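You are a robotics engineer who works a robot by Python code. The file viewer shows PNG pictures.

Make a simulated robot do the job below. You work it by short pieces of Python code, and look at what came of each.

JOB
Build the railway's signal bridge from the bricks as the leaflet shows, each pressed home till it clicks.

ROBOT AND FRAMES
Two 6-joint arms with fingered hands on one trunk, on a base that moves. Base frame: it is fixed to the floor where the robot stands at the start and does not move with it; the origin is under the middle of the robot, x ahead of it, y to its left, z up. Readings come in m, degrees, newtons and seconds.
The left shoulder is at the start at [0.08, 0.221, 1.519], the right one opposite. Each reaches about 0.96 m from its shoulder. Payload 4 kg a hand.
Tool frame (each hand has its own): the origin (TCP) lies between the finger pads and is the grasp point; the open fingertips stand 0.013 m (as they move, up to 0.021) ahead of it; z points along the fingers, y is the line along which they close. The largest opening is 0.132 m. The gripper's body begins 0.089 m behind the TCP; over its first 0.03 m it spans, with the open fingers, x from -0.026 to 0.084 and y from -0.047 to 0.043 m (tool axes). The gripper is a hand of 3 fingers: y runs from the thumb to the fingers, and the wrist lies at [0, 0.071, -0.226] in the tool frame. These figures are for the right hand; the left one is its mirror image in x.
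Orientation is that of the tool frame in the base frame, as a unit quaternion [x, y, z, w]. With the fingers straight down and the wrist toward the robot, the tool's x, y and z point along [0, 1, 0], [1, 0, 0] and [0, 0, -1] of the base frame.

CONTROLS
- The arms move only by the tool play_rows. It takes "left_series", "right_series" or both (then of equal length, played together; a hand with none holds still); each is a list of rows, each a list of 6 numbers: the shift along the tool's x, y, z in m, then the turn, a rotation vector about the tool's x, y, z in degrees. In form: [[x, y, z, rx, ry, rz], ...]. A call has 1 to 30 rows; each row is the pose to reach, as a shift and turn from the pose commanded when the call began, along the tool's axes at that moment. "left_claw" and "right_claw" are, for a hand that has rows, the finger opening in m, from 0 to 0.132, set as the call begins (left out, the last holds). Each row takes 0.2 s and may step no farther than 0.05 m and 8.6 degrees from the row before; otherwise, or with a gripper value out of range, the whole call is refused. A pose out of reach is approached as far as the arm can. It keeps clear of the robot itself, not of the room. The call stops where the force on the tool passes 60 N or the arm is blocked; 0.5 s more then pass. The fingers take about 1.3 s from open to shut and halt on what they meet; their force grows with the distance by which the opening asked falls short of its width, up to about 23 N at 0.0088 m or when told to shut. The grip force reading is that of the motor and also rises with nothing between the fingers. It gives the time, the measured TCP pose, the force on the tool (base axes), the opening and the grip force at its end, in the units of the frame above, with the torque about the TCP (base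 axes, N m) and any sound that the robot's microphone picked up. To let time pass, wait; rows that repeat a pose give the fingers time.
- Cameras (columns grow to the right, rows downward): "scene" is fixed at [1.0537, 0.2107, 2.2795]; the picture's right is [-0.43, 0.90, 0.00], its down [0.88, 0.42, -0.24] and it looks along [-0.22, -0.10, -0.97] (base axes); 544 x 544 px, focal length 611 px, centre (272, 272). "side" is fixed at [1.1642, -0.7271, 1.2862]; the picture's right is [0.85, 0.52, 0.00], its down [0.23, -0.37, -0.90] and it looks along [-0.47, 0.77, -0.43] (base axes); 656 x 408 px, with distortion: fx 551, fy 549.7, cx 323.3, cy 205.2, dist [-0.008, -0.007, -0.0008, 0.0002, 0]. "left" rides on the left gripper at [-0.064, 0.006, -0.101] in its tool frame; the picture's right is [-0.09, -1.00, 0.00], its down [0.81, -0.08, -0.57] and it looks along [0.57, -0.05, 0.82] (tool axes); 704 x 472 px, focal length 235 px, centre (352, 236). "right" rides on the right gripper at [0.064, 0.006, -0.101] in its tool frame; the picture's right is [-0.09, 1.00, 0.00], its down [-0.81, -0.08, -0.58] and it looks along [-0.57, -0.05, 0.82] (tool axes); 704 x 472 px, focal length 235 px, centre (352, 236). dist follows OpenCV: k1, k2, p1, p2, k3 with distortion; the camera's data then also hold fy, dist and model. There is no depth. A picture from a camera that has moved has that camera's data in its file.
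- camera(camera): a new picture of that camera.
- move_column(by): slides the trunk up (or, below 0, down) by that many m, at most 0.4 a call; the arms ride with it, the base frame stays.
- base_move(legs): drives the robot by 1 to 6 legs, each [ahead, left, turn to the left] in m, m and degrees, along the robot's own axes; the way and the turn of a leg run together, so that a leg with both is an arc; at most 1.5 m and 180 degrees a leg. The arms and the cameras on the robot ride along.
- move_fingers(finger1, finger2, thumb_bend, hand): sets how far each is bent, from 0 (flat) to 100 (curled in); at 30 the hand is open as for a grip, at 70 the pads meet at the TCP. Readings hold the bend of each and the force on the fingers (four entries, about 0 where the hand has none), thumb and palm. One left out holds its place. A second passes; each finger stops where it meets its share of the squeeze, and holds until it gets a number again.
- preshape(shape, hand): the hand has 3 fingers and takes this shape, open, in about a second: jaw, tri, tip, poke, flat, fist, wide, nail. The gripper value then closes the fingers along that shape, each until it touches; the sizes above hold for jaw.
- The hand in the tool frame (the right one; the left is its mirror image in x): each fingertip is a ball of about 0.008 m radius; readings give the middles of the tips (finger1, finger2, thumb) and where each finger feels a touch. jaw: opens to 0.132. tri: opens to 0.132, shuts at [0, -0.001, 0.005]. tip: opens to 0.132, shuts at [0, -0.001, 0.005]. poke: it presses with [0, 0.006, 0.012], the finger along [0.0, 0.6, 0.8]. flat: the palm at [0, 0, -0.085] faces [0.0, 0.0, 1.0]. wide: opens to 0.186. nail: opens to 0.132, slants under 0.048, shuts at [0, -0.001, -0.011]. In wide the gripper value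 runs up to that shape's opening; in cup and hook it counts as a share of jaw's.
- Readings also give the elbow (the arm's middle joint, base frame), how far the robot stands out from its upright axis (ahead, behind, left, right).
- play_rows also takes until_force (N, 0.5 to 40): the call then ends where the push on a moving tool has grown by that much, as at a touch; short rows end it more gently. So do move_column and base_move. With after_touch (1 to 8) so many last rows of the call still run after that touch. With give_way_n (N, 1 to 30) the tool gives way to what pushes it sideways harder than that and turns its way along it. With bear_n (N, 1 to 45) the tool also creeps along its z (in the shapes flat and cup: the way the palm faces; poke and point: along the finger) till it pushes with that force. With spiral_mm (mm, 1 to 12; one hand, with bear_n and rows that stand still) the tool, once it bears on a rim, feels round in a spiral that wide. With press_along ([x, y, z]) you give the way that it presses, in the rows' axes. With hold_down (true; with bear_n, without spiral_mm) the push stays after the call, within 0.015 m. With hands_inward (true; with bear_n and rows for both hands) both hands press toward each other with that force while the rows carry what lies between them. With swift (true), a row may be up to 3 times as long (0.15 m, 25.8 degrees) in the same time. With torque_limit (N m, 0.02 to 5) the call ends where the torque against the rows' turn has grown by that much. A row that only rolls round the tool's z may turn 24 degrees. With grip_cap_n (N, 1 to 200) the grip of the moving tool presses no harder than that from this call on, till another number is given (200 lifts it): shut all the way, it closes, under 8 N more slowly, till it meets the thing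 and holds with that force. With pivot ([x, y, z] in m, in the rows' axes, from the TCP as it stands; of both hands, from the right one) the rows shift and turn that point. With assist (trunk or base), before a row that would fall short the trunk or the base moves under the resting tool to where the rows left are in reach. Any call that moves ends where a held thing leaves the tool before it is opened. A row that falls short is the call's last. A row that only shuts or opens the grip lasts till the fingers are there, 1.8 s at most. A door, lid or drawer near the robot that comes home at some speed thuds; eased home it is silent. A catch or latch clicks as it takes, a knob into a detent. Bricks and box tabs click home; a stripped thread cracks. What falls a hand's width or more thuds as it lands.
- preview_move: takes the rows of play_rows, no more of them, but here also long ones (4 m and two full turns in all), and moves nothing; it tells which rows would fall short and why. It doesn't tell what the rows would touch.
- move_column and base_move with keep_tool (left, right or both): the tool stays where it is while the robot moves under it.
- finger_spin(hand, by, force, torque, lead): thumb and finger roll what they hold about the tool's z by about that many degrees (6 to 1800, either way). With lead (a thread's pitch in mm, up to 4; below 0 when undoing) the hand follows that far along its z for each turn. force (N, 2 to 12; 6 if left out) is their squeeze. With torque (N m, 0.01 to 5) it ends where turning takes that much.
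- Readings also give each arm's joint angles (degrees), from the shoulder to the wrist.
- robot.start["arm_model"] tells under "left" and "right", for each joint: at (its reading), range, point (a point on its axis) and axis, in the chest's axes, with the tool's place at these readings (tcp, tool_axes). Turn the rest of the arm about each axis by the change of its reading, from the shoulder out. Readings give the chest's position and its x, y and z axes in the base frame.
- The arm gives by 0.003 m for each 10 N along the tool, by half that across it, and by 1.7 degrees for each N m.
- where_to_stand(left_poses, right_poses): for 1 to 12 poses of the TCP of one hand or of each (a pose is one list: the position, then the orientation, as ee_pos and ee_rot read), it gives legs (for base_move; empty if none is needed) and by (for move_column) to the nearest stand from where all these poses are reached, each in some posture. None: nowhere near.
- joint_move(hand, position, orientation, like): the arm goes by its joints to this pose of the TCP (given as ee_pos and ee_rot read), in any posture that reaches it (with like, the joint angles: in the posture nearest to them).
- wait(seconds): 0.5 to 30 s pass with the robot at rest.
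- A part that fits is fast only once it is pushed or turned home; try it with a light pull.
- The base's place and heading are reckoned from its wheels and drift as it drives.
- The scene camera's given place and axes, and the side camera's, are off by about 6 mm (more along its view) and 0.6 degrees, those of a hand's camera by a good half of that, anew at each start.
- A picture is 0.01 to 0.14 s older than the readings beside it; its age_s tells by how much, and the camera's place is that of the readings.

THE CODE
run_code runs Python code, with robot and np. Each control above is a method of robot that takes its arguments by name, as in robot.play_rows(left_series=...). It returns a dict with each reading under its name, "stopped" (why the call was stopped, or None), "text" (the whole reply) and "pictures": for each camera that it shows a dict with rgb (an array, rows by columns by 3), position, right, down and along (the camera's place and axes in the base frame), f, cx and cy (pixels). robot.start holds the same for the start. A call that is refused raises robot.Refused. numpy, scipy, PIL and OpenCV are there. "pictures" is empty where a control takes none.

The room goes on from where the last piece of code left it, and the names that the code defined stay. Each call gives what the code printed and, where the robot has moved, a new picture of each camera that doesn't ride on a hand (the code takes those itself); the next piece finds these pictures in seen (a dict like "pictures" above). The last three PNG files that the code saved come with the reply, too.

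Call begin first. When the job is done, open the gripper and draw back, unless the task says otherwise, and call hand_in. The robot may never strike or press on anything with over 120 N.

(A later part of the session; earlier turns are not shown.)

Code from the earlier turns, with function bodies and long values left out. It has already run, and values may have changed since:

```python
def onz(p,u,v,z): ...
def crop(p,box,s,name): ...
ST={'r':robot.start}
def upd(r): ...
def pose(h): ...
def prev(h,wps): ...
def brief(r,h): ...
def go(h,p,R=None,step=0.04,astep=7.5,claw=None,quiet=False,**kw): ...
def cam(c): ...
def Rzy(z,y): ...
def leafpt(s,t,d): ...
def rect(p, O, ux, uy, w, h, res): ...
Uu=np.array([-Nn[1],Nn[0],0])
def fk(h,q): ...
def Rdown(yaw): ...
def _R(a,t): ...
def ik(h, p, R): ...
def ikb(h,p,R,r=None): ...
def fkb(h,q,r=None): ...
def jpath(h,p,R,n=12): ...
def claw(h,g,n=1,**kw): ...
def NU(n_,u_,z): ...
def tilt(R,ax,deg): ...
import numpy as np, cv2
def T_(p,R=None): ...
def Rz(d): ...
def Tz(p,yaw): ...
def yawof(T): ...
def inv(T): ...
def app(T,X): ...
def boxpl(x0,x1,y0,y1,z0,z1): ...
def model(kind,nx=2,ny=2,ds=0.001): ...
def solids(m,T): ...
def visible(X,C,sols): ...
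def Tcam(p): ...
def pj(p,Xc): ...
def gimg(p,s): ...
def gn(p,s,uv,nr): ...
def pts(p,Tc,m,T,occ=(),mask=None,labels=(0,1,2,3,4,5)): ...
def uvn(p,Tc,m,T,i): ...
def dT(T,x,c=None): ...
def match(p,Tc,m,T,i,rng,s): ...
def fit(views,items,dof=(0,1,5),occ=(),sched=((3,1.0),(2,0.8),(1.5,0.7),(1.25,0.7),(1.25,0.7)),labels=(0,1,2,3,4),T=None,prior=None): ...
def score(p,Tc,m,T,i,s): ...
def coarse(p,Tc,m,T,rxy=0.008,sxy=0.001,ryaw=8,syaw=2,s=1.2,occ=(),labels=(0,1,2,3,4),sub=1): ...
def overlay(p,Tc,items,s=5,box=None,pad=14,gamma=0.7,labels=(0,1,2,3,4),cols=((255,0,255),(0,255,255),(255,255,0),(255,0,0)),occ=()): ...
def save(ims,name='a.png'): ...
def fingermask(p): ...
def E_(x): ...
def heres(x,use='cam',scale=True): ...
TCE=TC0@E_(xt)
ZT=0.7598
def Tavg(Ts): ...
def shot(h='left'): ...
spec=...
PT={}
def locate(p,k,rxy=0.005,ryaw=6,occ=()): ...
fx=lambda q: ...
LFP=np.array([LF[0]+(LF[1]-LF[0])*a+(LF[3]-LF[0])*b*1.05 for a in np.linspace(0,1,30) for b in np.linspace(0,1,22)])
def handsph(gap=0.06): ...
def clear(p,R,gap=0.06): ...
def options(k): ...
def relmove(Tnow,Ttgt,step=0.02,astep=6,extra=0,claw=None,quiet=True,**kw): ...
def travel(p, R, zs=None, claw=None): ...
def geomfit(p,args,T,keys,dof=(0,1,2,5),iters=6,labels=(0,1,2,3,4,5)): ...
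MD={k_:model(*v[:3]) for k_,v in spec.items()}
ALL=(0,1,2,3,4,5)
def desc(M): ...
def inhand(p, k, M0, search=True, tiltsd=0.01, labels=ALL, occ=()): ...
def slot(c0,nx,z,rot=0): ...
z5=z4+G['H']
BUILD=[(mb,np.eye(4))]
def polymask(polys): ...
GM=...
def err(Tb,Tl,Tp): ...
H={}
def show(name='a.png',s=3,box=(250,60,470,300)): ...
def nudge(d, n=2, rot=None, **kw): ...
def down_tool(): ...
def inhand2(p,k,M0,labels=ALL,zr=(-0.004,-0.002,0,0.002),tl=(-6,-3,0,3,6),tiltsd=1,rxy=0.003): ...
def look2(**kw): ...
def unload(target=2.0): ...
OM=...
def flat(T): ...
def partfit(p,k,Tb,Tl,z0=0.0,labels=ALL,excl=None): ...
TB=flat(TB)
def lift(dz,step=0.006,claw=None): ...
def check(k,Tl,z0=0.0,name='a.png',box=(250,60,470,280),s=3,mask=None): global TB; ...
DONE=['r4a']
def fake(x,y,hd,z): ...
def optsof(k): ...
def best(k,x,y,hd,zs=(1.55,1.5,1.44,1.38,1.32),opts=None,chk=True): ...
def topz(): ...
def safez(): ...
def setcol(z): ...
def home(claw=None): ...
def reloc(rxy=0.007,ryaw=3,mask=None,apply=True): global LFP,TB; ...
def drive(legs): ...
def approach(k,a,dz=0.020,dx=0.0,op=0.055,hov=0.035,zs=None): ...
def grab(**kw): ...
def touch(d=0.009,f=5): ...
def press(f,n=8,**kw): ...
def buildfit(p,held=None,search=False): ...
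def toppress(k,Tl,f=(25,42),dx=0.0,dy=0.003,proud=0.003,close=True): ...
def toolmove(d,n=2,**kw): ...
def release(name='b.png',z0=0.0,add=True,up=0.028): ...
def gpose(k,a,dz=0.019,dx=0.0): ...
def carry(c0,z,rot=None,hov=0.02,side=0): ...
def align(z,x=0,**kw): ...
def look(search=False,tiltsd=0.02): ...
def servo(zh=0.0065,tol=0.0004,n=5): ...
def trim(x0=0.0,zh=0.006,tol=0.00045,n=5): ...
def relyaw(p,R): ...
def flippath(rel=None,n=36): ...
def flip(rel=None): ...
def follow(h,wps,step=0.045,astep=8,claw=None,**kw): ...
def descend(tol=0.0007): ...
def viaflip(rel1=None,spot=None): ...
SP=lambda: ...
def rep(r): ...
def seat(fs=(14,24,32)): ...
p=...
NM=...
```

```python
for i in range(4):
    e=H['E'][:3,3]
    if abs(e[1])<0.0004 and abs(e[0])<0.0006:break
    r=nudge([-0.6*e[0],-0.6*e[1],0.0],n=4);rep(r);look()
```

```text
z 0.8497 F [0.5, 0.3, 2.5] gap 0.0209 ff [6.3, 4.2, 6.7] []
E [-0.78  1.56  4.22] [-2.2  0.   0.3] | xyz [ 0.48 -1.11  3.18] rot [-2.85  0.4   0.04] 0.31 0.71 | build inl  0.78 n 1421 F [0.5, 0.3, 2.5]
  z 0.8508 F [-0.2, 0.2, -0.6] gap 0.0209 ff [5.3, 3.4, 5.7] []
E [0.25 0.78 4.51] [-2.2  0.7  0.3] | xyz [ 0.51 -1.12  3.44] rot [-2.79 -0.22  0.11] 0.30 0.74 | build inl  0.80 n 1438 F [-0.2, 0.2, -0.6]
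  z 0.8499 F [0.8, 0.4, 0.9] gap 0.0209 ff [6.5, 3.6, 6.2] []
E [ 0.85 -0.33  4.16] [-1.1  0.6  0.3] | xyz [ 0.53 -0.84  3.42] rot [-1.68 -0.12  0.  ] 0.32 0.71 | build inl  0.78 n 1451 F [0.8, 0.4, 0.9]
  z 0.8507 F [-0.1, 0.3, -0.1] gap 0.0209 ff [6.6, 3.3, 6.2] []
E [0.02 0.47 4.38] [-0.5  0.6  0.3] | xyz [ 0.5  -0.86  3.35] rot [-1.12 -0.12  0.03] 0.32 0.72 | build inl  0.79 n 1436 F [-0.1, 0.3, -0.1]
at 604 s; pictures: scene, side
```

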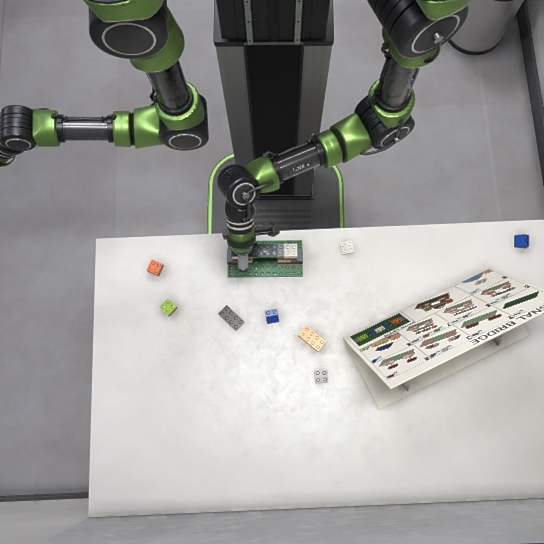

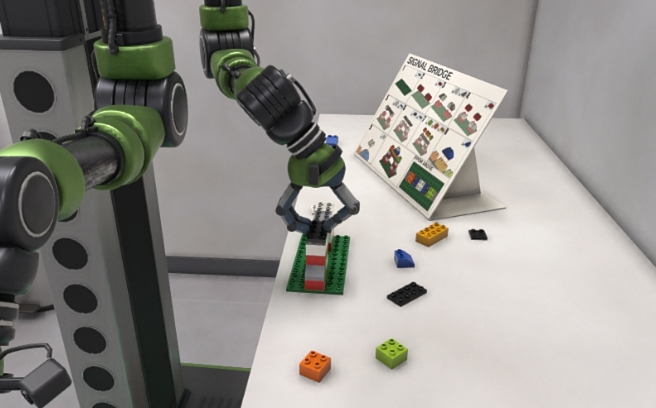

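```python
r=nudge([0,-0.0004,-0.004],n=8,until_force=5);rep(r);look()
r=nudge([0,0,-0.004],n=8,until_force=8);rep(r);look()
```

```text
z 0.8485 F [1.3, 0.3, 1.6] gap 0.0217 ff [7.3, 3.8, 6.9] ['stopped in row 8 (left hand): the force on the tool changed ']
E [ 0.13 -0.04  3.21] [-0.1  0.4 -0. ] | xyz [ 0.48 -0.96  3.05] rot [-0.71  0.09  0.05] 0.30 0.74 | build inl  0.81 n 1419 F [1.3, 0.3, 1.6]
  z 0.8482 F [0.1, 0.6, 2.0] gap 0.0215 ff [7.2, 3.2, 7.3] ['stopped in row 8 (left hand): the force on the tool changed ']
E [ 0.18 -0.    2.83] [-1.2  0.1 -0.2] | xyz [ 0.53 -1.16  3.08] rot [-1.88  0.38  0.14] 0.30 0.73 | build inl  0.80 n 1419 F [0.1, 0.6, 2.0]
at 608 s; pictures: scene, side
```

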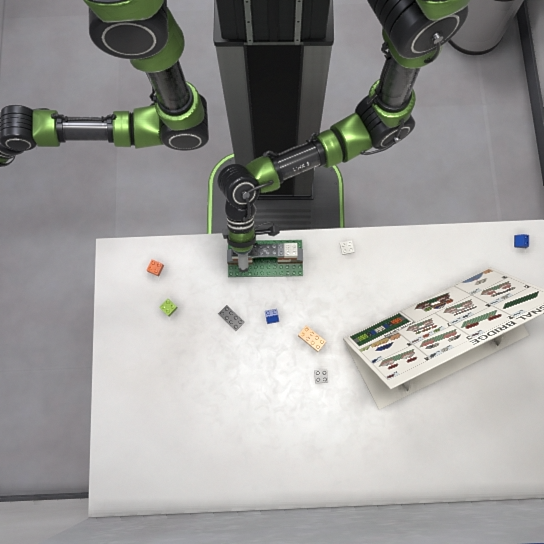

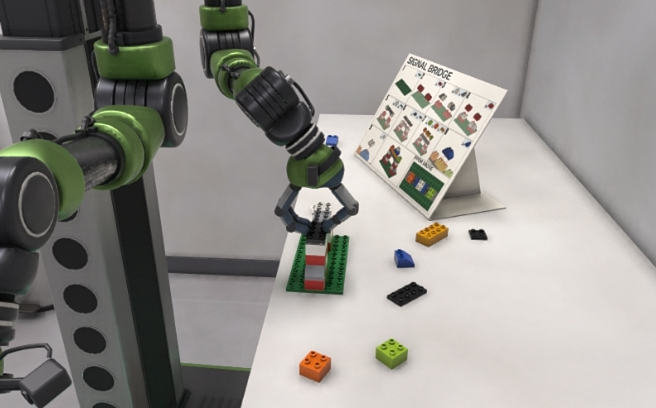

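```python
def nailrelease():
    r=claw('left',0.044,2);rep(r)
    lift(0.045,0.006)
    upd(robot.preshape(shape='jaw',hand='left'));claw('left',0.055,2,grip_cap_n=200);H['mask']=GM
nailrelease();check('k4a',H['Tl'],0.0025,name=None)
```

```text
z 0.8477 F [0.9, 0.0, -0.2] gap 0.0446 ff [0.0, 0.0, 0.1] []
 build [-6.57 -2.67 -1.12] yaw -63.94 tilt [ 0.47 -0.17] rms 0.37 inl 0.57 n 2016
k4a ERR xyz [1.01 0.96 3.92] rot [1.38 0.04 0.01] rms 0.26 inl 0.83
at 615 s; pictures: scene, side
```

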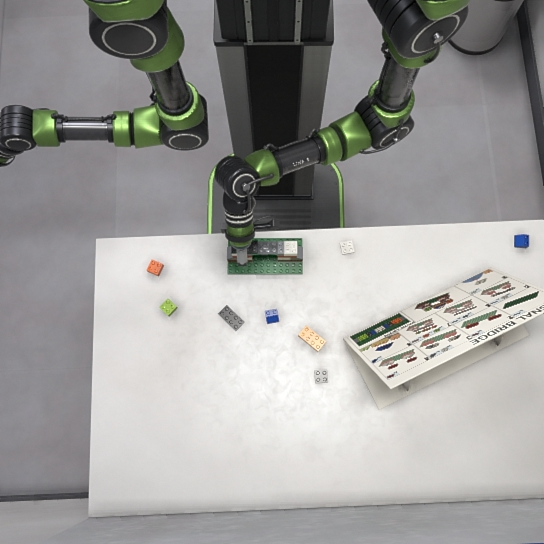

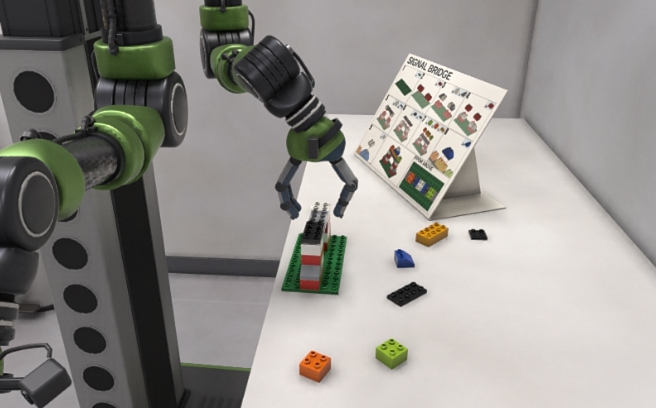

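```python
check('k4a',H['Tl'],0.0025,name='a.png');print(TB[:3,3],yawof(TB))
```

```text
build [-0.44  0.51  0.02] yaw -63.88 tilt [-0.11 -0.1 ] rms 0.34 inl 0.71 n 1926
k4a ERR xyz [-0.15  0.09  2.48] rot [ 1.8  -0.23 -0.06] rms 0.26 inl 0.85
[ 0.7029 -0.0002  0.7598] -63.87668675958244
at 615 s; pictures: a.png
```

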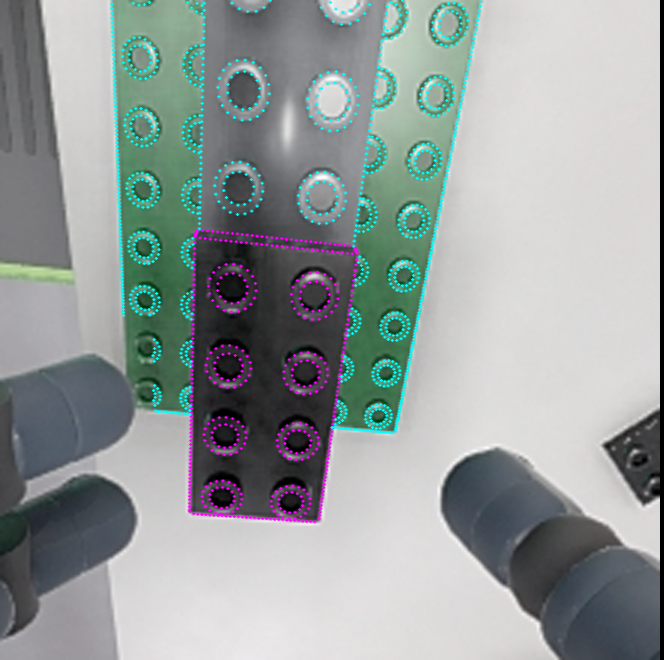

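```python
def toppress(k,Tl,f=(22,32,42),dx=0.0,dy=0.002,proud=0.003,close=True,more=6):
    if close: claw('left',0.0,2)
    p=shot()
    Tg=T_(app(TB@T_(Tl[:3,3]),np.array([dx,dy,MD[k]['h']+proud+0.004+0.015+0.002])),Rdown(yawof(TB)-90))
    relmove(p['Tt'],Tg,step=0.008,extra=1,until_force=6)
    H['p']=shot();touch(0.014,4)
    for x in f:
        r=press(x,6)
        if 'click' in r['text']:
            if more:press(min(x+more,44),4)
            return True
    return False
print(toppress('k4a',H['Tl']));lift(0.028,0.004);claw('left',0.055,2);check('k4a',H['Tl'],name='a.png');print(TB[:3,3],yawof(TB))
```

```text
z 0.8684 F [-0.2, -1.0, 4.2] gap 0.0000 ff [0.0, 0.0, 0.0] ['stopped in row 12 (left hand): the force on the tool changed']
  z 0.8643 F [-0.8, 1.6, 15.9] gap 0.0000 ff [0.0, 0.0, 0.0] []
  z 0.8614 F [-6.5, 3.7, 31.1] gap 0.0000 ff [0.1, 0.0, 0.0] ['heard: click']
  z 0.8613 F [-6.6, 5.0, 38.2] gap 0.0000 ff [0.0, 0.0, 0.0] []
True
 build [1.82 0.55 0.13] yaw -63.33 tilt [-0.04  0.04] rms 0.33 inl 0.71 n 1825
k4a ERR xyz [-0.05  0.14 -0.44] rot [ 0.09 -0.08 -0.17] rms 0.26 inl 0.86
[0.7047 0.0003 0.7598] -63.33085081815353
at 630 s; pictures: scene, side, a.png
```

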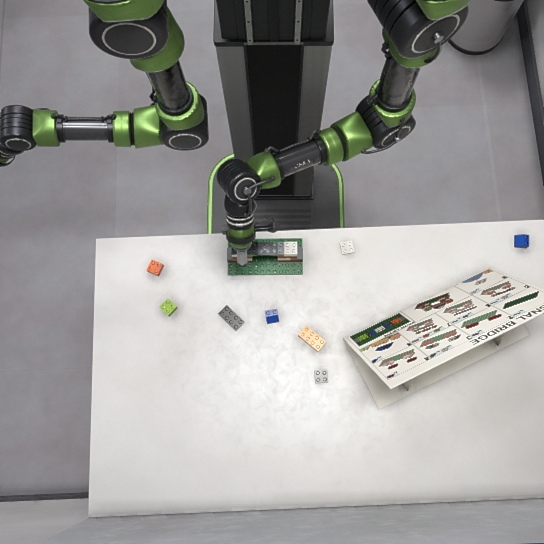

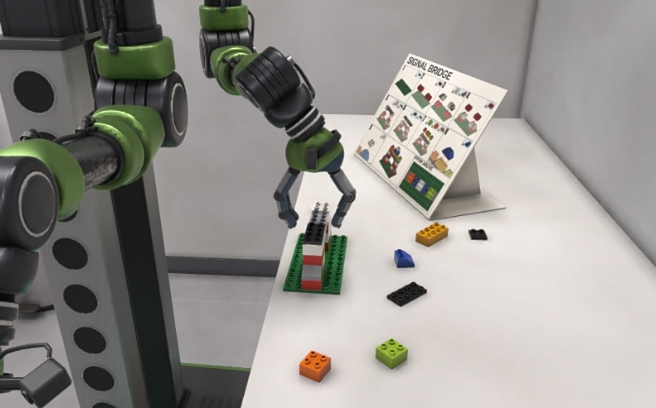

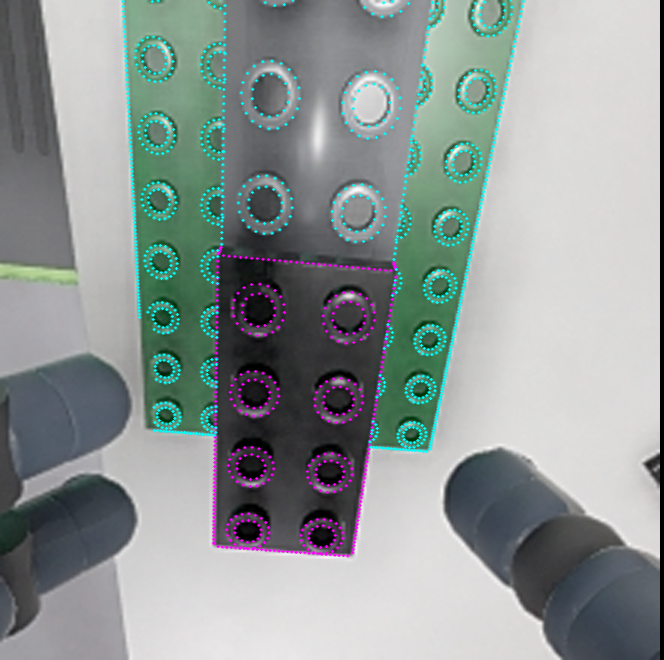

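```python
BUILD.append((MD['k4a'],H['Tl']));DONE.append('k4a')
lift(0.025,0.02);drive([[-0.05,-0.075,0],[0,0,-33]]);setcol(1.50);home();p=reloc()
def handsph(gap=0.06):
    o=0.036
    return [((0,o,0),.022),((0,-o,0),.012),((0,.05,-.025),.026),((0,-.05,-.03),.014),((0,.062,-.054),.027),((0,-.064,-.054),.016),((0,0,-.12),.055),((-.07,.006,-.11),.03),((0,.04,-.18),.055),((0,.071,-.226),.075)]
for k_ in ('k2','k4b','yellow','blueA','lime','orange'):
    options(k_);print('   ',[np.round(relyaw(gpose(k_,a)[:3,3],gpose(k_,a)[:3,:3])[0]) for a in optsof(k_)])
Tg=gpose('k2',270,0.0)
for du in (0,-0.03,-0.06): print(du,[round(clear(Tg[:3,3]+Uu*du+[0,0,z],Tg[:3,:3]),3) for z in (0,0.02,0.04,0.07,0.1,0.13,0.15)],[int(ikb('left',Tg[:3,3]+Uu*du+[0,0,z],Tg[:3,:3])[1]) for z in (0,0.05,0.15)])
```

```text
drive None [0.4197, -0.1965, -6.3] [0.7015, -0.301, 0.8996]
column 1.497 None
t=638.1 stop=None pos=[0.6928 0.0195 0.9057] F=[-0.2, -0.8, -0.9] gap=0.0552 gf=0.0 J=[-7.5, -43.0, 0.0, 128.3, -29.5, -56.7, -129.4] {}
 build [-0.02 -0.14  0.65] yaw -63.72 tilt [-0.03 -0.14] rms 0.32 inl 0.75 n 3823
shift [ 1.  -2.1] -0.39
k2 a90 yaw 118 m=[-99 -99  24  14   5] clr -0.020 | a270 yaw -62 m=[-99 -99  27  18   9] clr 0.029 | a0 yaw 28 m=[-99 -99 -99 -14 -26] clr 0.037 | a180 yaw -152 m=[-99  -2  -3  -4  -4] clr -0.007
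    [np.float64(87.0), np.float64(-93.0), np.float64(-3.0), np.float64(177.0)]
k4b a90 yaw 162 m=[31 21 16 12  9] clr 0.226 | a270 yaw -18 m=[-99   5  -9 -20 -32] clr 0.255
    [np.float64(166.0), np.float64(-14.0)]
yellow a90 yaw 166 m=[28 61 51 40 29] clr 0.027 | a270 yaw -14 m=[-99  11  -1 -12 -22] clr 0.058
    [np.float64(137.0), np.float64(-43.0)]
blueA a90 yaw 126 m=[36 45 36 27 17] clr 0.130 | a270 yaw -54 m=[-99  17   6  -3 -12] clr 0.141
    [np.float64(114.0), np.float64(-66.0)]
lime a90 yaw 162 m=[-99   4   1   0  -1] clr 0.380 | a270 yaw -18 m=[-99 -99  -2 -16 -28] clr 0.409 | a0 yaw 72 m=[-99  17  28  18  10] clr 0.363 | a180 yaw -108 m=[-99 -99  21  12   3] clr 0.389
    [np.float64(-174.0), np.float64(6.0), np.float64(96.0), np.float64(-84.0)]
orange a90 yaw 86 m=[-99  48  43  34  25] clr 0.409 | a270 yaw -94 m=[-99 -99   6  -4 -13] clr 0.437 | a0 yaw -4 m=[-99 -99  -2 -13 -24] clr 0.456 | a180 yaw 176 m=[-99  49  41  35  29] clr 0.429
    [np.float64(123.0), np.float64(-57.0), np.float64(33.0), np.float64(-147.0)]
0 [np.float64(0.036), np.float64(0.028), np.float64(0.021), np.float64(0.016), np.float64(0.015), np.float64(0.021), np.float64(0.028)] [40, 31, 17]
-0.03 [np.float64(0.05), np.float64(0.046), np.float64(0.043), np.float64(0.042), np.float64(0.044), np.float64(0.05), np.float64(0.055)] [38, 29, 15]
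-0.06 [np.float64(0.071), np.float64(0.07), np.float64(0.069), np.float64(0.07), np.float64(0.074), np.float64(0.079), np.float64(0.084)] [36, 27, 12]
at 638 s; pictures: scene, side
```

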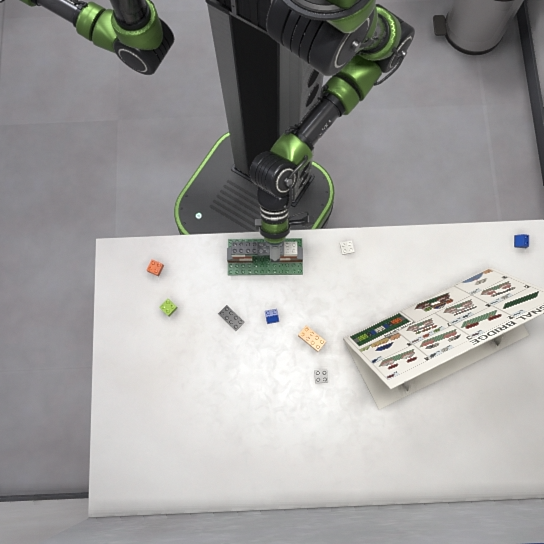

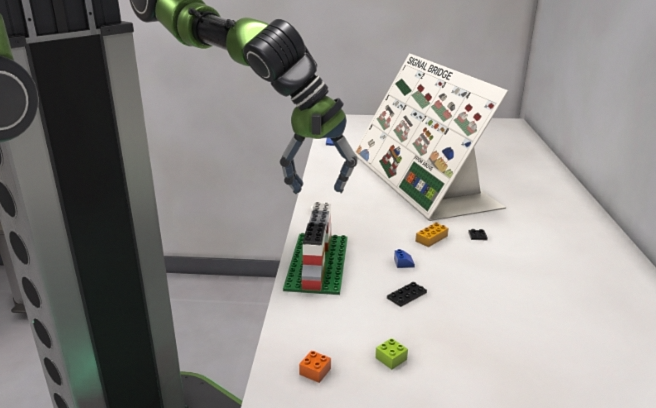

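```python
setcol(1.48)
upd(robot.preshape(shape='nail',hand='left'));claw('left',0.043,2)
travel(Tg[:3,3]+Uu*-0.07+[0,0,0.025],Tg[:3,:3],zs=safez())
p=shot();im=overlay(p,p['T'],[(MD[k_],PT[k_]) for k_ in ('k2','yellow')],s=2,box=(0,0,704,472),labels=(0,1,2))
for u,v in pj(p,app(inv(p['T']),LFP[-22:])):
    if abs(u)<2000 and abs(v)<2000: cv2.circle(im,(int(2*u),int(2*v)),4,(255,0,0),-1)
save(im)
```

```text
column 1.4875 None
t=647.3 stop=None pos=[0.9463 0.1917 0.7853] F=[-0.1, 0.0, 0.0] gap=0.0425 gf=0.0 J=[20.3, 17.7, 0.0, 56.6, -38.7, -86.9, -69.0] {}
at 647 s; pictures: scene, side, a.png
```

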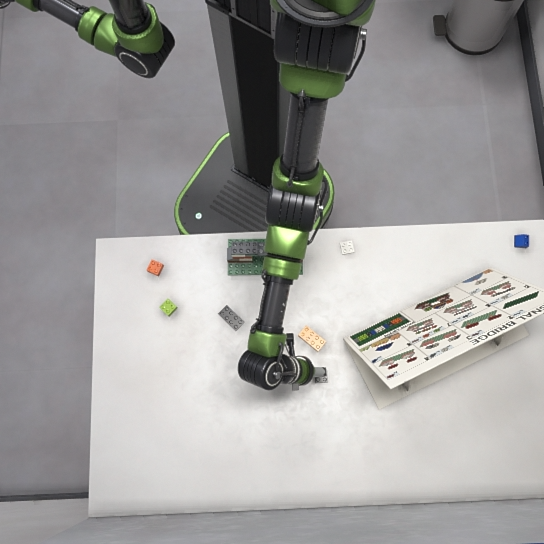

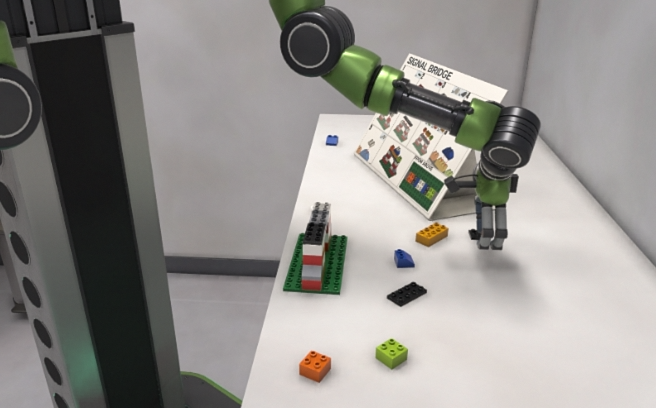

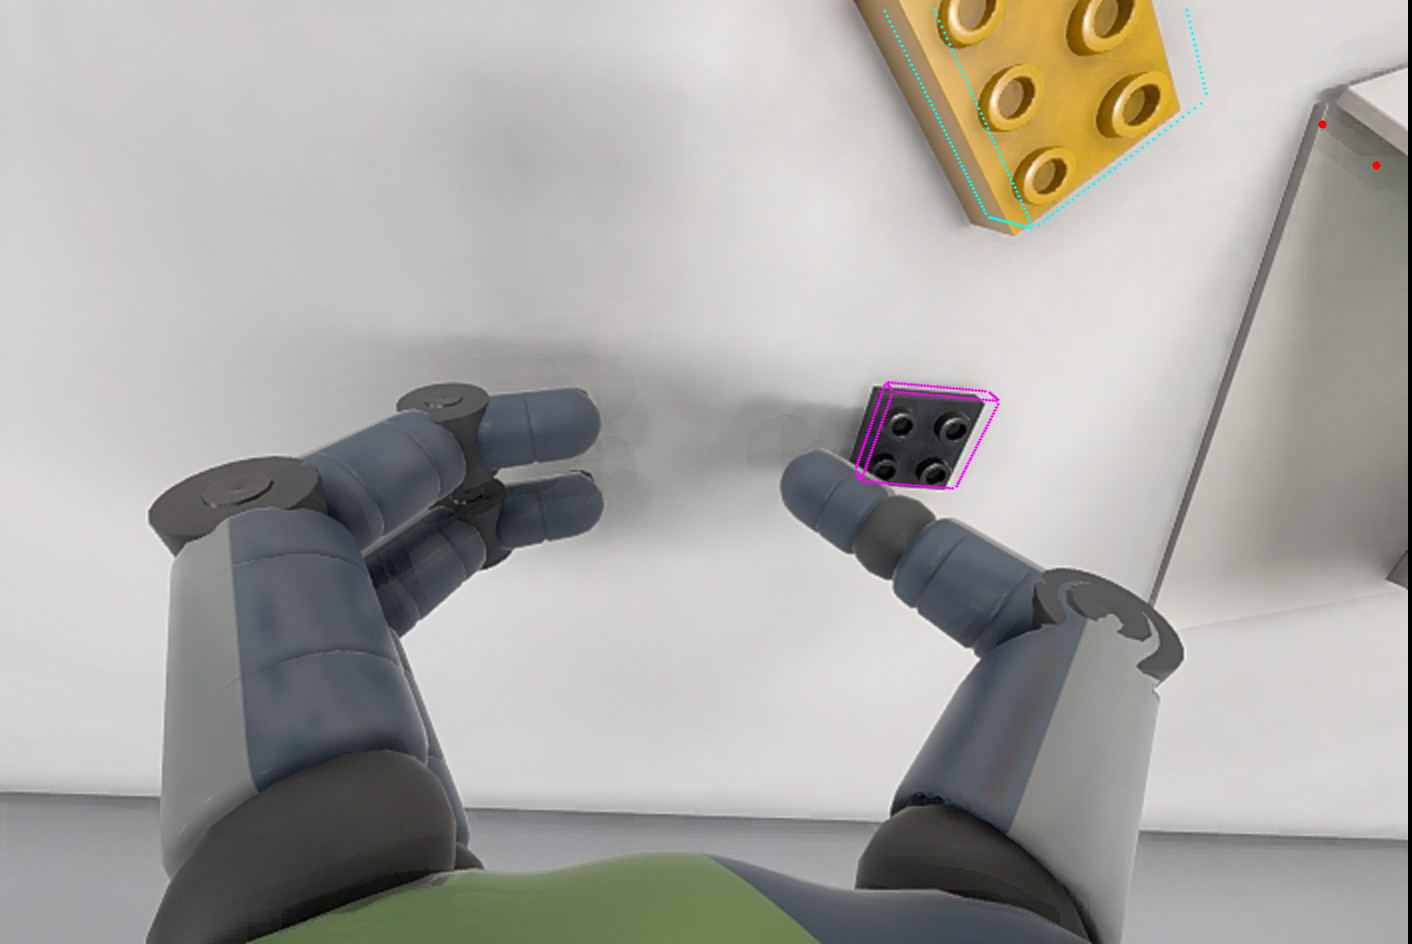

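```python
p['mask']=NM;locate(p,'k2',0.008,9);locate(p,'yellow',0.008,9)
def nailhover(k,a,dx=0.0):
    H.update(k=k,a=a,dz=0.004,dx=dx,im=[]);p=shot();p['mask']=NM
    T,s=coarse(p,p['T'],MD[k],PT[k],rxy=0.007,ryaw=6,syaw=1.5,sub=1)
    T,inf=fit([(p,p['T'])],[(MD[k],np.eye(4))],(0,1,2,5),T=T,labels=ALL)
    print(k,'moved',np.round(1000*(T[:3,3]-PT[k][:3,3]),1),round(yawof(T)-yawof(PT[k]),1),'rms %.2f inl %.2f'%(inf['rms'],inf['inl']))
    assert inf['inl']>0.65;PT[k]=T;H['p']=p
def nailpick(cap=6):
    k=H['k'];descend(0.0009);H['Tb']=TB;r=touch(0.009,3)
    p=shot();H['M']=inhand2(p,k,H['M'],zr=(-0.006,-0.004,-0.002),tl=(0,),tiltsd=0.003)
    r=upd(robot.play_rows(left_series=[[0]*6]*6,left_claw=0.0,grip_cap_n=cap,bear_n=3));rep(r)
    r=lift(0.014,0.004);rep(r);print(r.get('left_touch'))
    p=shot();H['M']=inhand2(p,k,H['M'],zr=(0,0.002,0.004),tl=(-4,0,4));H['p']=p;print('above table',(p['Tt']@H['M'])[2,3]-ZT)
    H['im'].append(overlay(p,TCE,[(MD[k],H['M'])],s=3,pad=25));save(H['im']);H['mask']=NM
Tg=gpose('k2',270,0.022);relmove(p['Tt'],Tg,step=0.01,extra=1,until_force=3,quiet=False)
nailhover('k2',270);nailpick()
```

```text
k2 moved [ 2.7 -2.3] 0.5 rms 0.34 inl 0.77
yellow moved [ 3.3 -2.2] 0.2 rms 0.27 inl 0.77
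t=651.0 stop=None pos=[0.9196 0.2543 0.7817] F=[0.6, -0.1, -0.1] gap=0.0425 gf=0.1 J=[28.6, 16.8, 0.0, 56.9, -40.4, -81.3, -74.8] {}
k2 moved [ 1.5 -0.4 -0.4] 0.2 rms 0.28 inl 0.82
inhand xyz [ 0.88 -0.64  6.4 ] rot [0.33 0.08 0.33] rms 0.26 inl 0.84
inhand xyz [ 1.44 -0.12  4.42] rot [0.35 0.05 0.26] rms 0.25 inl 0.85
inhand xyz [0.25 0.44 3.99] rot [0.35 0.03 0.37] rms 0.25 inl 0.86
F [-0.3, -0.2, -0.3]
  z 0.7586 F [0.8, -0.4, 2.7] gap 0.0430 ff [0.1, 0.0, 3.0] ['stopped in row 10 (left hand): the force on the tool changed']
inhand xyz [-0.01  0.21 -0.03] rot [0.34 0.   0.18] rms 0.25 inl 0.87
  z 0.7593 F [-0.2, -1.5, 3.4] gap 0.0257 ff [2.0, 2.0, 3.0] []
  z 0.7709 F [0.8, -0.1, -0.1] gap 0.0233 ff [1.9, 1.8, 4.0] []
[[-0.0109, 0.0129, -0.0041], [0.0115, 0.0131, -0.004], [-0.0017, -0.0181, -0.0031]]
inhand xyz [ 0.29 -1.83  2.54] rot [-3.28  0.19  0.14] rms 0.28 inl 0.72
above table 0.010195680434180954
at 660 s; pictures: scene, side, a.png
```

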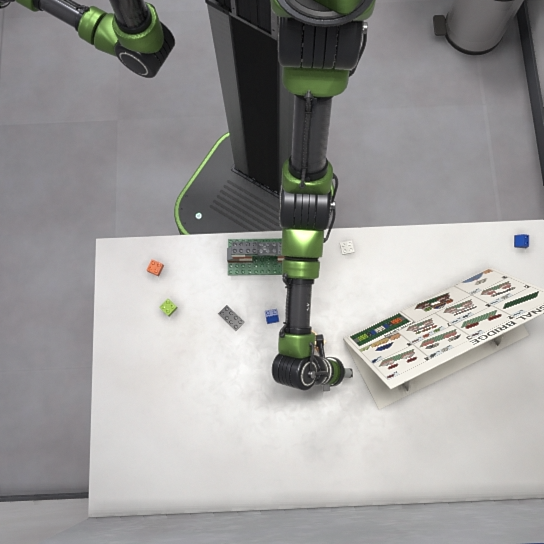

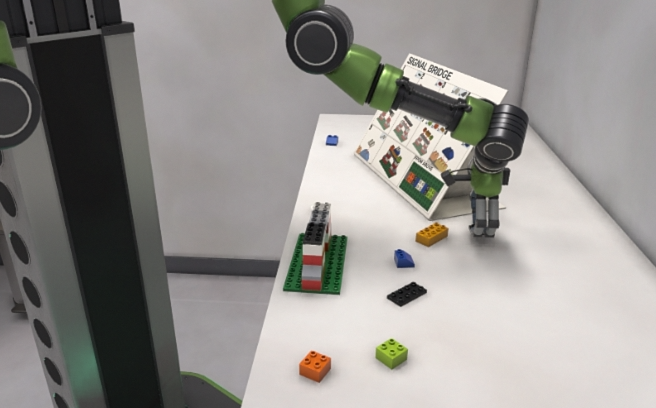

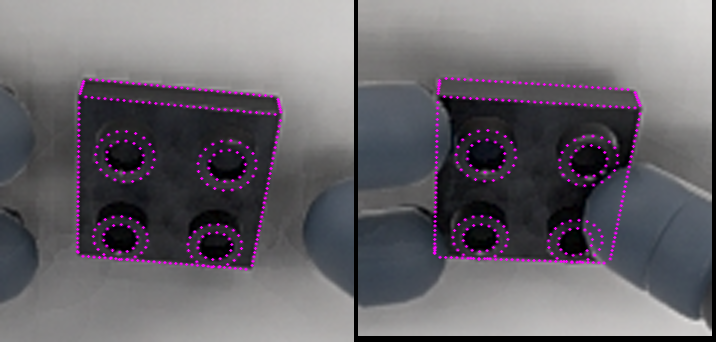

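```python
_inh=inhand
def inhand(p,k,M0,search=True,tiltsd=0.01,labels=ALL,occ=()):
    nail=ST['r']['left_shape']=='nail' and p['gap']<0.03
    if nail:p['mask']=TM
    M=_inh(p,k,M0,search,tiltsd,labels,occ)
    if nail:del p['mask']
    return M
TM=polymask([[[830,435],[745,430],[722,470],[730,520],[830,570]],[[600,380],[648,390],[648,460],[600,470]],[[600,470],[648,475],[648,540],[600,545]]])
p0,R0=pose('left');relmove(T_(p0,R0),T_(p0+Uu*-0.07+[0,0,0.01],R0),step=0.012)
lift(0.06,0.015)
carry(5,z5,side=-1);servo(n=0);print(trim(-0.0003,tol=0.0005,n=6,zh=0.0055));show('b.png',s=3,box=(270,110,450,300))
```

```text
t=665.7 stop=stopped in row 14 (left hand): the held thing left the tool; the commanded pose is now the measured one pos=[0.7718 0.0237 0.9055] F=[-0.2, 0.2, 0.8] gap=0.0076 gf=0.0 J=[-6.6, -27.1, 0.0, 122.3, -36.1, -76.7, -115.1] {'heard': 'thud'}
Traceback (most recent call last):
  File "code95", line 12, in <module>
    carry(5,z5,side=-1);servo(n=0);print(trim(-0.0003,tol=0.0005,n=6,zh=0.0055));show('b.png',s=3,box=(270,110,450,300))
    ~~~~~^^^^^^^^^^^^^^
  File "code51", line 9, in carry
    travel(Tt[:3,3],Tt[:3,:3],zs=max(safez()+0.005,Tt[2,3]))
    ~~~~~~^^^^^^^^^^^^^^^^^^^^^^^^^^^^^^^^^^^^^^^^^^^^^^^^^^
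  File "code23", line 25, in travel
    return follow('left',w+mid+[(p,R)],claw=claw)
  File "code56", line 17, in follow
    brief(r,h);raise RuntimeError('stopped: '+str(r['stopped']))
               ^^^^^^^^^^^^^^^^^^^^^^^^^^^^^^^^^^^^^^^^^^^^^^^^^
RuntimeError: stopped: stopped in row 14 (left hand): the held thing left the tool; the commanded pose is now the measured one
at 666 s; pictures: scene, side
```

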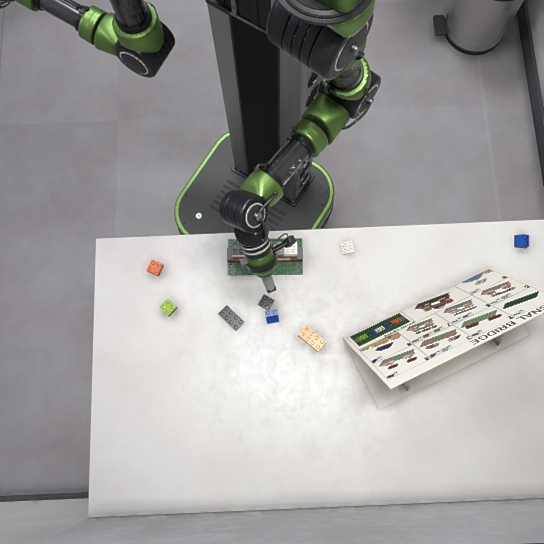

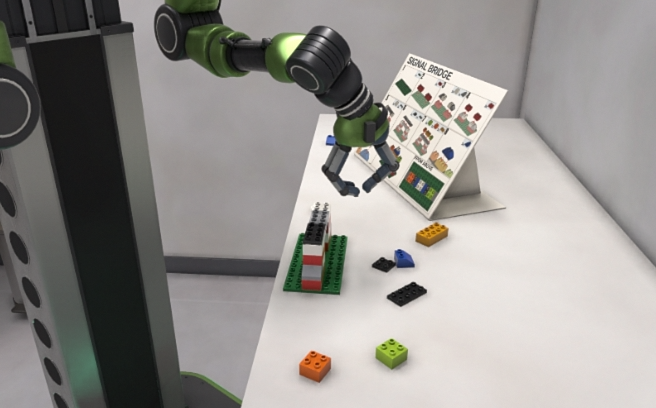

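```python
claw('left',0.043,1,grip_cap_n=200);upd(robot.preshape(shape='jaw',hand='left'));claw('left',0.07,2)
travel(NU(0.76,-0.275,0.84),Rdown(yawof(TB)-90+30),zs=0.905)
p=shot();p['mask']=OM
q=onz(seen['scene'],266,301,ZT+0.006);print(q)
save(overlay(p,p['T'],[(MD[k_],PT[k_]) for k_ in ('blueA','k4b')]+[(m,TB@t) for m,t in BUILD],s=2,box=(0,0,704,472),labels=(0,1,2)))
```

```text
t=671.2 stop=None pos=[0.808  0.0776 0.8365] F=[-0.7, -0.6, 0.1] gap=0.0686 gf=0.1 J=[7.5, -20.3, 0.0, 106.6, -35.1, -65.2, -116.2] {}
[0.7919 0.0692 0.7658]
at 671 s; pictures: scene, side, a.png
```

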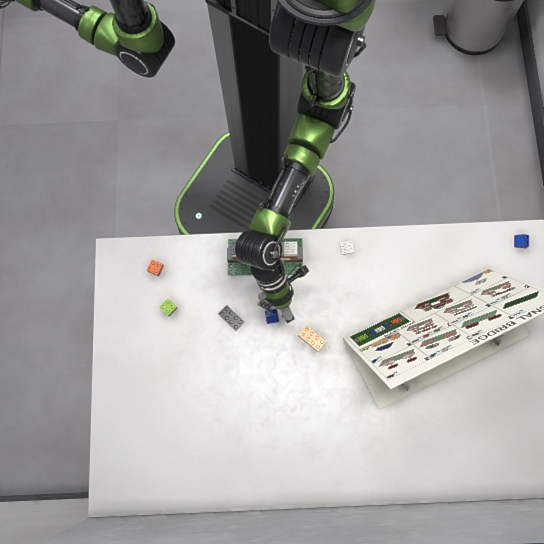

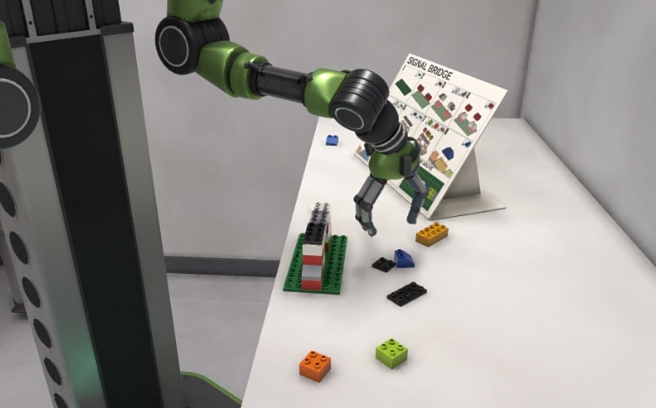

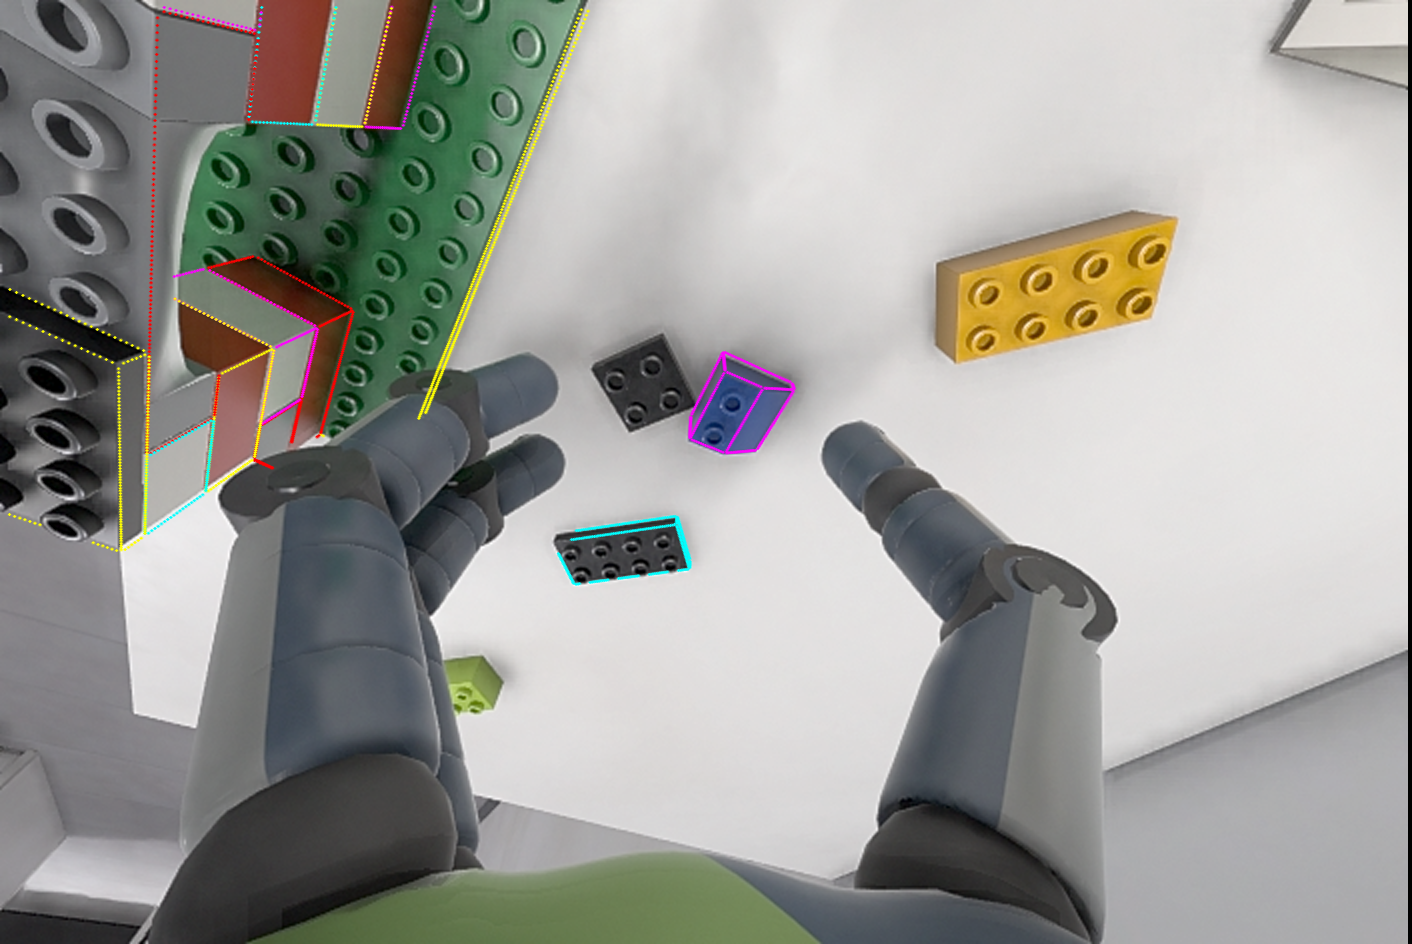

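```python
Tc=p['T'];pc=dict(p,position=Tc[:3,3],right=Tc[:3,0],down=Tc[:3,1],along=Tc[:3,2])
c=[onz(pc,u/2,v/2,ZT+0.0104) for u,v in ((614,381),(651,367),(671,400),(634,414))]
PT['k2']=Tz(np.r_[np.mean(c,0)[:2],ZT],np.degrees(np.arctan2(*(c[1]-c[0])[1::-1])))
del p['mask'];locate(p,'k2',0.003,6);locate(p,'blueA');locate(p,'k4b');locate(p,'yellow')
for k_ in ('k2','blueA','k4b','yellow'):
    T=inv(TB)@PT[k_];print(k_,T[:2,3]*1000,yawof(T))
def boxd(P_,T,m):
    L=app(inv(T),np.atleast_2d(P_));a=np.array([m['nx']*.008,m['ny']*.008]);d=np.abs(L[:,:2])-a
    d=np.c_[d,L[:,2]-m['h']-0.004];return np.linalg.norm(np.maximum(d,0),axis=1)+np.minimum(d.max(1),0)
def room(k,Tg,gap=0.045,nail=False):
    o=gap/2+0.008;zt=-0.011 if nail else 0.005
    S=[((sx,o,zt),.009) for sx in(-.012,.012)]+[((0,-o,zt),.009)]
    for t in (0.33,0.66,1):
        y=o+(0.064-o+ (0 if nail else o-0.035))*t;z=zt+(-0.05-zt)*t
        S+=[((sx,y,z),.012) for sx in(-.012,.012)]+[((0,-y,z),.012)]
    S+=[((0,0.045,-0.09),.028),((0,-0.045,-0.09),.016),((0,0,-.125),.05),((-.07,.006,-.11),.025)]
    C=app(Tg,np.array([c for c,r in S]));rr=np.array([r for c,r in S]);out={}
    for k_ in spec:
        if k_ not in DONE and k_!=k: out[k_]=(boxd(C,PT[k_],MD[k_])-rr).min()
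    out['build']=min((boxd(C,TB@t,m)-rr).min() for m,t in BUILD)
    return {a:round(float(b)*1000) for a,b in out.items() if b<0.04}
for k_ in ('k2','blueA','k4b'):
  for a in optsof(k_):
    Tg=gpose(k_,a,0.015);print(k_,a,np.round(relyaw(Tg[:3,3],Tg[:3,:3])[0]),int(ikb('left',Tg[:3,3],Tg[:3,:3])[1]),room(k_,Tg,0.043))
```

```text
k2 moved [ 0.9 -0.1] 2.9 rms 0.33 inl 0.71
blueA moved [ 0.6 -1.2] 0.1 rms 0.24 inl 0.84
k4b moved [-0.4 -0.1] -0.4 rms 0.41 inl 0.61
yellow moved [-1.3 -0.7] -0.3 rms 0.27 inl 0.88
k2 [ -1.3277 117.5436] 149.1870602619835
blueA [-15.7078 154.0541] 100.15088361550714
k4b [ 85.1179 155.8127] 135.30715550979454
yellow [-113.3266  210.2554] 139.6975239824437
k2 90 168.0 16 {'k4b': 28, 'blueA': 2, 'build': 23}
k2 270 -12.0 -1 {'k4b': 24, 'blueA': -7, 'build': 28}
k2 0 78.0 19 {'blueA': -15}
k2 180 -102.0 33 {'blueA': -6, 'build': 29}
blueA 90 115.0 42 {'k4b': 22, 'yellow': 33, 'k2': 18}
blueA 270 -65.0 13 {'k4b': 24, 'k2': 9}
k4b 90 165.0 19 {'blueA': 35, 'k2': 24}
k4b 270 -15.0 1 {'k2': 29}
at 671 s; pictures: none, as the robot has not moved
```

```python
setcol(1.52)
approach('blueA',270,dz=0.016,dx=-0.002,op=0.046,hov=0.03,zs=0.84)
assert H['inl']>0.7
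descend();grab()
```

```text
column 1.5204 None
t=675.5 stop=None pos=[0.8354 0.079  0.8087] F=[0.4, 0.0, -0.1] gap=0.0458 gf=0.1 J=[7.6, -1.6, 0.0, 79.0, -32.4, -101.2, -54.5] {}
blueA moved [ 0.6 -0.1  0.2] 0.2 rms 0.24 inl 0.90
inhand xyz [ 2.95 -1.02 18.06] rot [-0.03  0.13 -0.21] rms 0.26 inl 0.83
inhand xyz [ 2.08  0.18 15.85] rot [-0.03  0.21 -0.11] rms 0.27 inl 0.83
F [-0.3, -0.6, -0.2]
gap 0.0285 [10.9, 10.7, 0.0, 0.1, 21.6, 0.0] [0.5, 0.6, -0.5] [[-0.0121, 0.016, 0.0053], [0.0117, 0.0161, 0.0047], [0.0002, -0.0157, 0.0031]]
inhand xyz [ 1.92  0.73 14.93] rot [ 1.68  0.41 -0.06] rms 0.27 inl 0.78
at 681 s; pictures: scene, side, a.png
```

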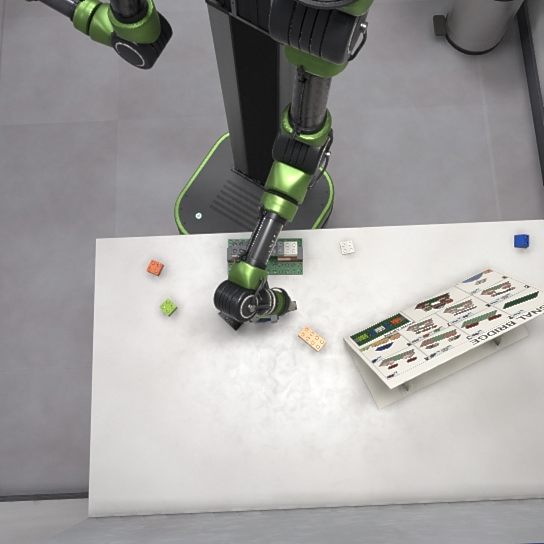

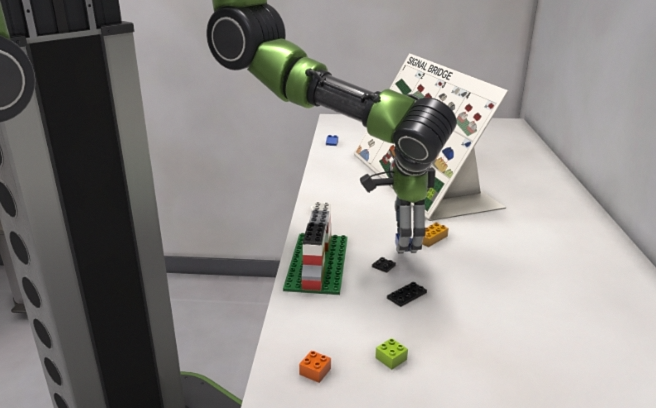

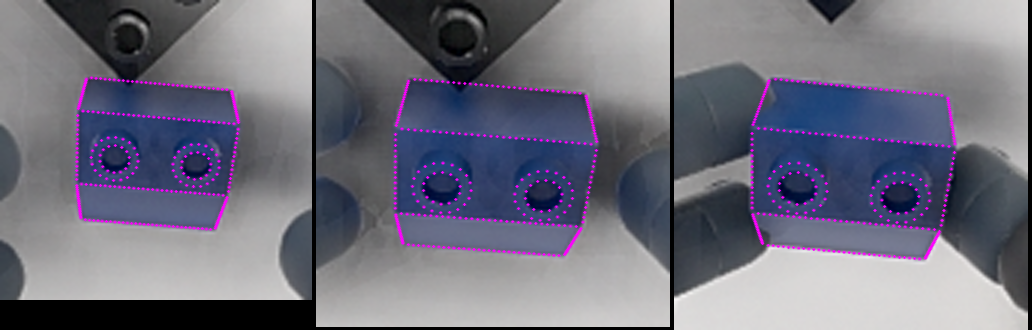

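```python
def putdown(xy,yaw,op=0.05):
    k=H['k'];Tp=Tz(np.r_[xy[:2],ZT+0.006],yaw-H['a']);Tt=Tp@inv(H['M'])
    travel(Tt[:3,3]+[0,0,0.01],Tt[:3,:3],zs=max(pose('left')[0][2],Tt[2,3]+0.01))
    H['p']=shot();H['Tb']=TB;touch(0.022,3)
    claw('left',op,2);lift(0.035,0.008)
    PT[k]=flat(Tp);p=shot();locate(p,k,0.005,6)
putdown(app(TB,np.array([0.01,0.26,0])),-100)
for a in (180,90):
    Tg=gpose('k2',a,0.015);print(a,room('k2',Tg,0.045))
approach('k2',180,dz=0.018,op=0.045,hov=0.03,zs=0.81)
```

```text
t=683.0 stop=None pos=[0.9401 0.107  0.7914] F=[0.0, 0.6, 0.1] gap=0.0284 gf=23.0 J=[10.4, 8.1, 0.0, 65.0, -40.3, -68.1, -90.3] {}
Traceback (most recent call last):
  File "code99", line 8, in <module>
    putdown(app(TB,np.array([0.01,0.26,0])),-100)
    ~~~~~~~^^^^^^^^^^^^^^^^^^^^^^^^^^^^^^^^^^^^^^
  File "code99", line 5, in putdown
    H['p']=shot();H['Tb']=TB;touch(0.022,3)
                             ~~~~~^^^^^^^^^
  File "code41", line 15, in touch
    r=nudge([0,0,-d],n=int(d/0.0007),until_force=f);rep(r);return r
  File "code28", line 8, in nudge
    r=upd(robot.play_rows(left_series=rows,**kw));return r
          ~~~~~~~~~~~~~~~^^^^^^^^^^^^^^^^^^^^^^^
Refused: the rows must be a list of 1 to 30 entries
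at 683 s; pictures: scene, side
```

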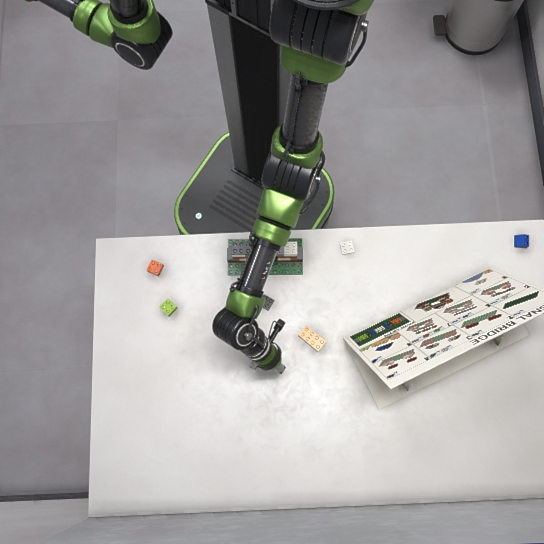

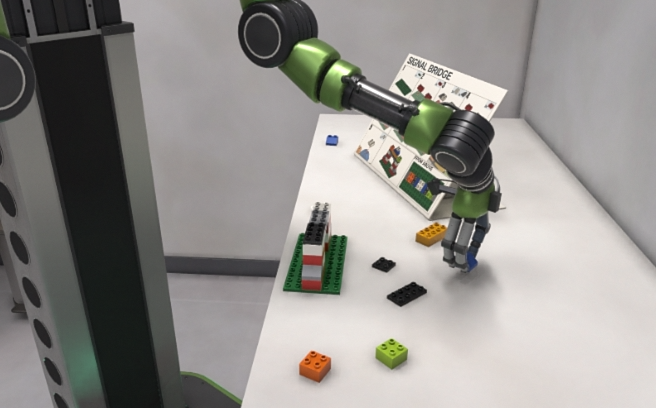

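```python
def touch(d=0.009,f=5):
    r=nudge([0,0,-d],n=min(28,int(d/0.0007)),until_force=f);rep(r);return r
putdown(app(TB,np.array([0.01,0.26,0])),-100)
for a in (180,90):
    Tg=gpose('k2',a,0.015);print(a,room('k2',Tg,0.045),room('k2',T_([0,0,0.03])@Tg,0.045))
approach('k2',180,dz=0.018,op=0.045,hov=0.03,zs=0.81)
```

```text
t=683.9 stop=None pos=[0.9421 0.1063 0.7903] F=[0.0, 0.1, 0.2] gap=0.0283 gf=23.3 J=[10.2, 8.7, 0.0, 64.0, -40.5, -68.4, -89.7] {}
  z 0.7747 F [1.1, -0.3, 2.3] gap 0.0289 ff [11.1, 11.2, 24.2] ['stopped in row 24 (left hand): the force on the tool changed']
blueA moved [ 0.6 -1.1] 0.3 rms 0.25 inl 0.92
180 {'build': 29} {}
90 {'k4b': 27, 'build': 22} {'build': 33}
t=694.0 stop=None pos=[0.8127 0.0518 0.809 ] F=[0.2, -1.3, 0.1] gap=0.0441 gf=0.1 J=[-0.5, -11.9, 0.0, 89.3, -40.4, -81.9, -80.4] {}
k2 moved [ 2.7  0.4 -0.6] -0.3 rms 0.22 inl 0.89
at 694 s; pictures: scene, side, a.png
```

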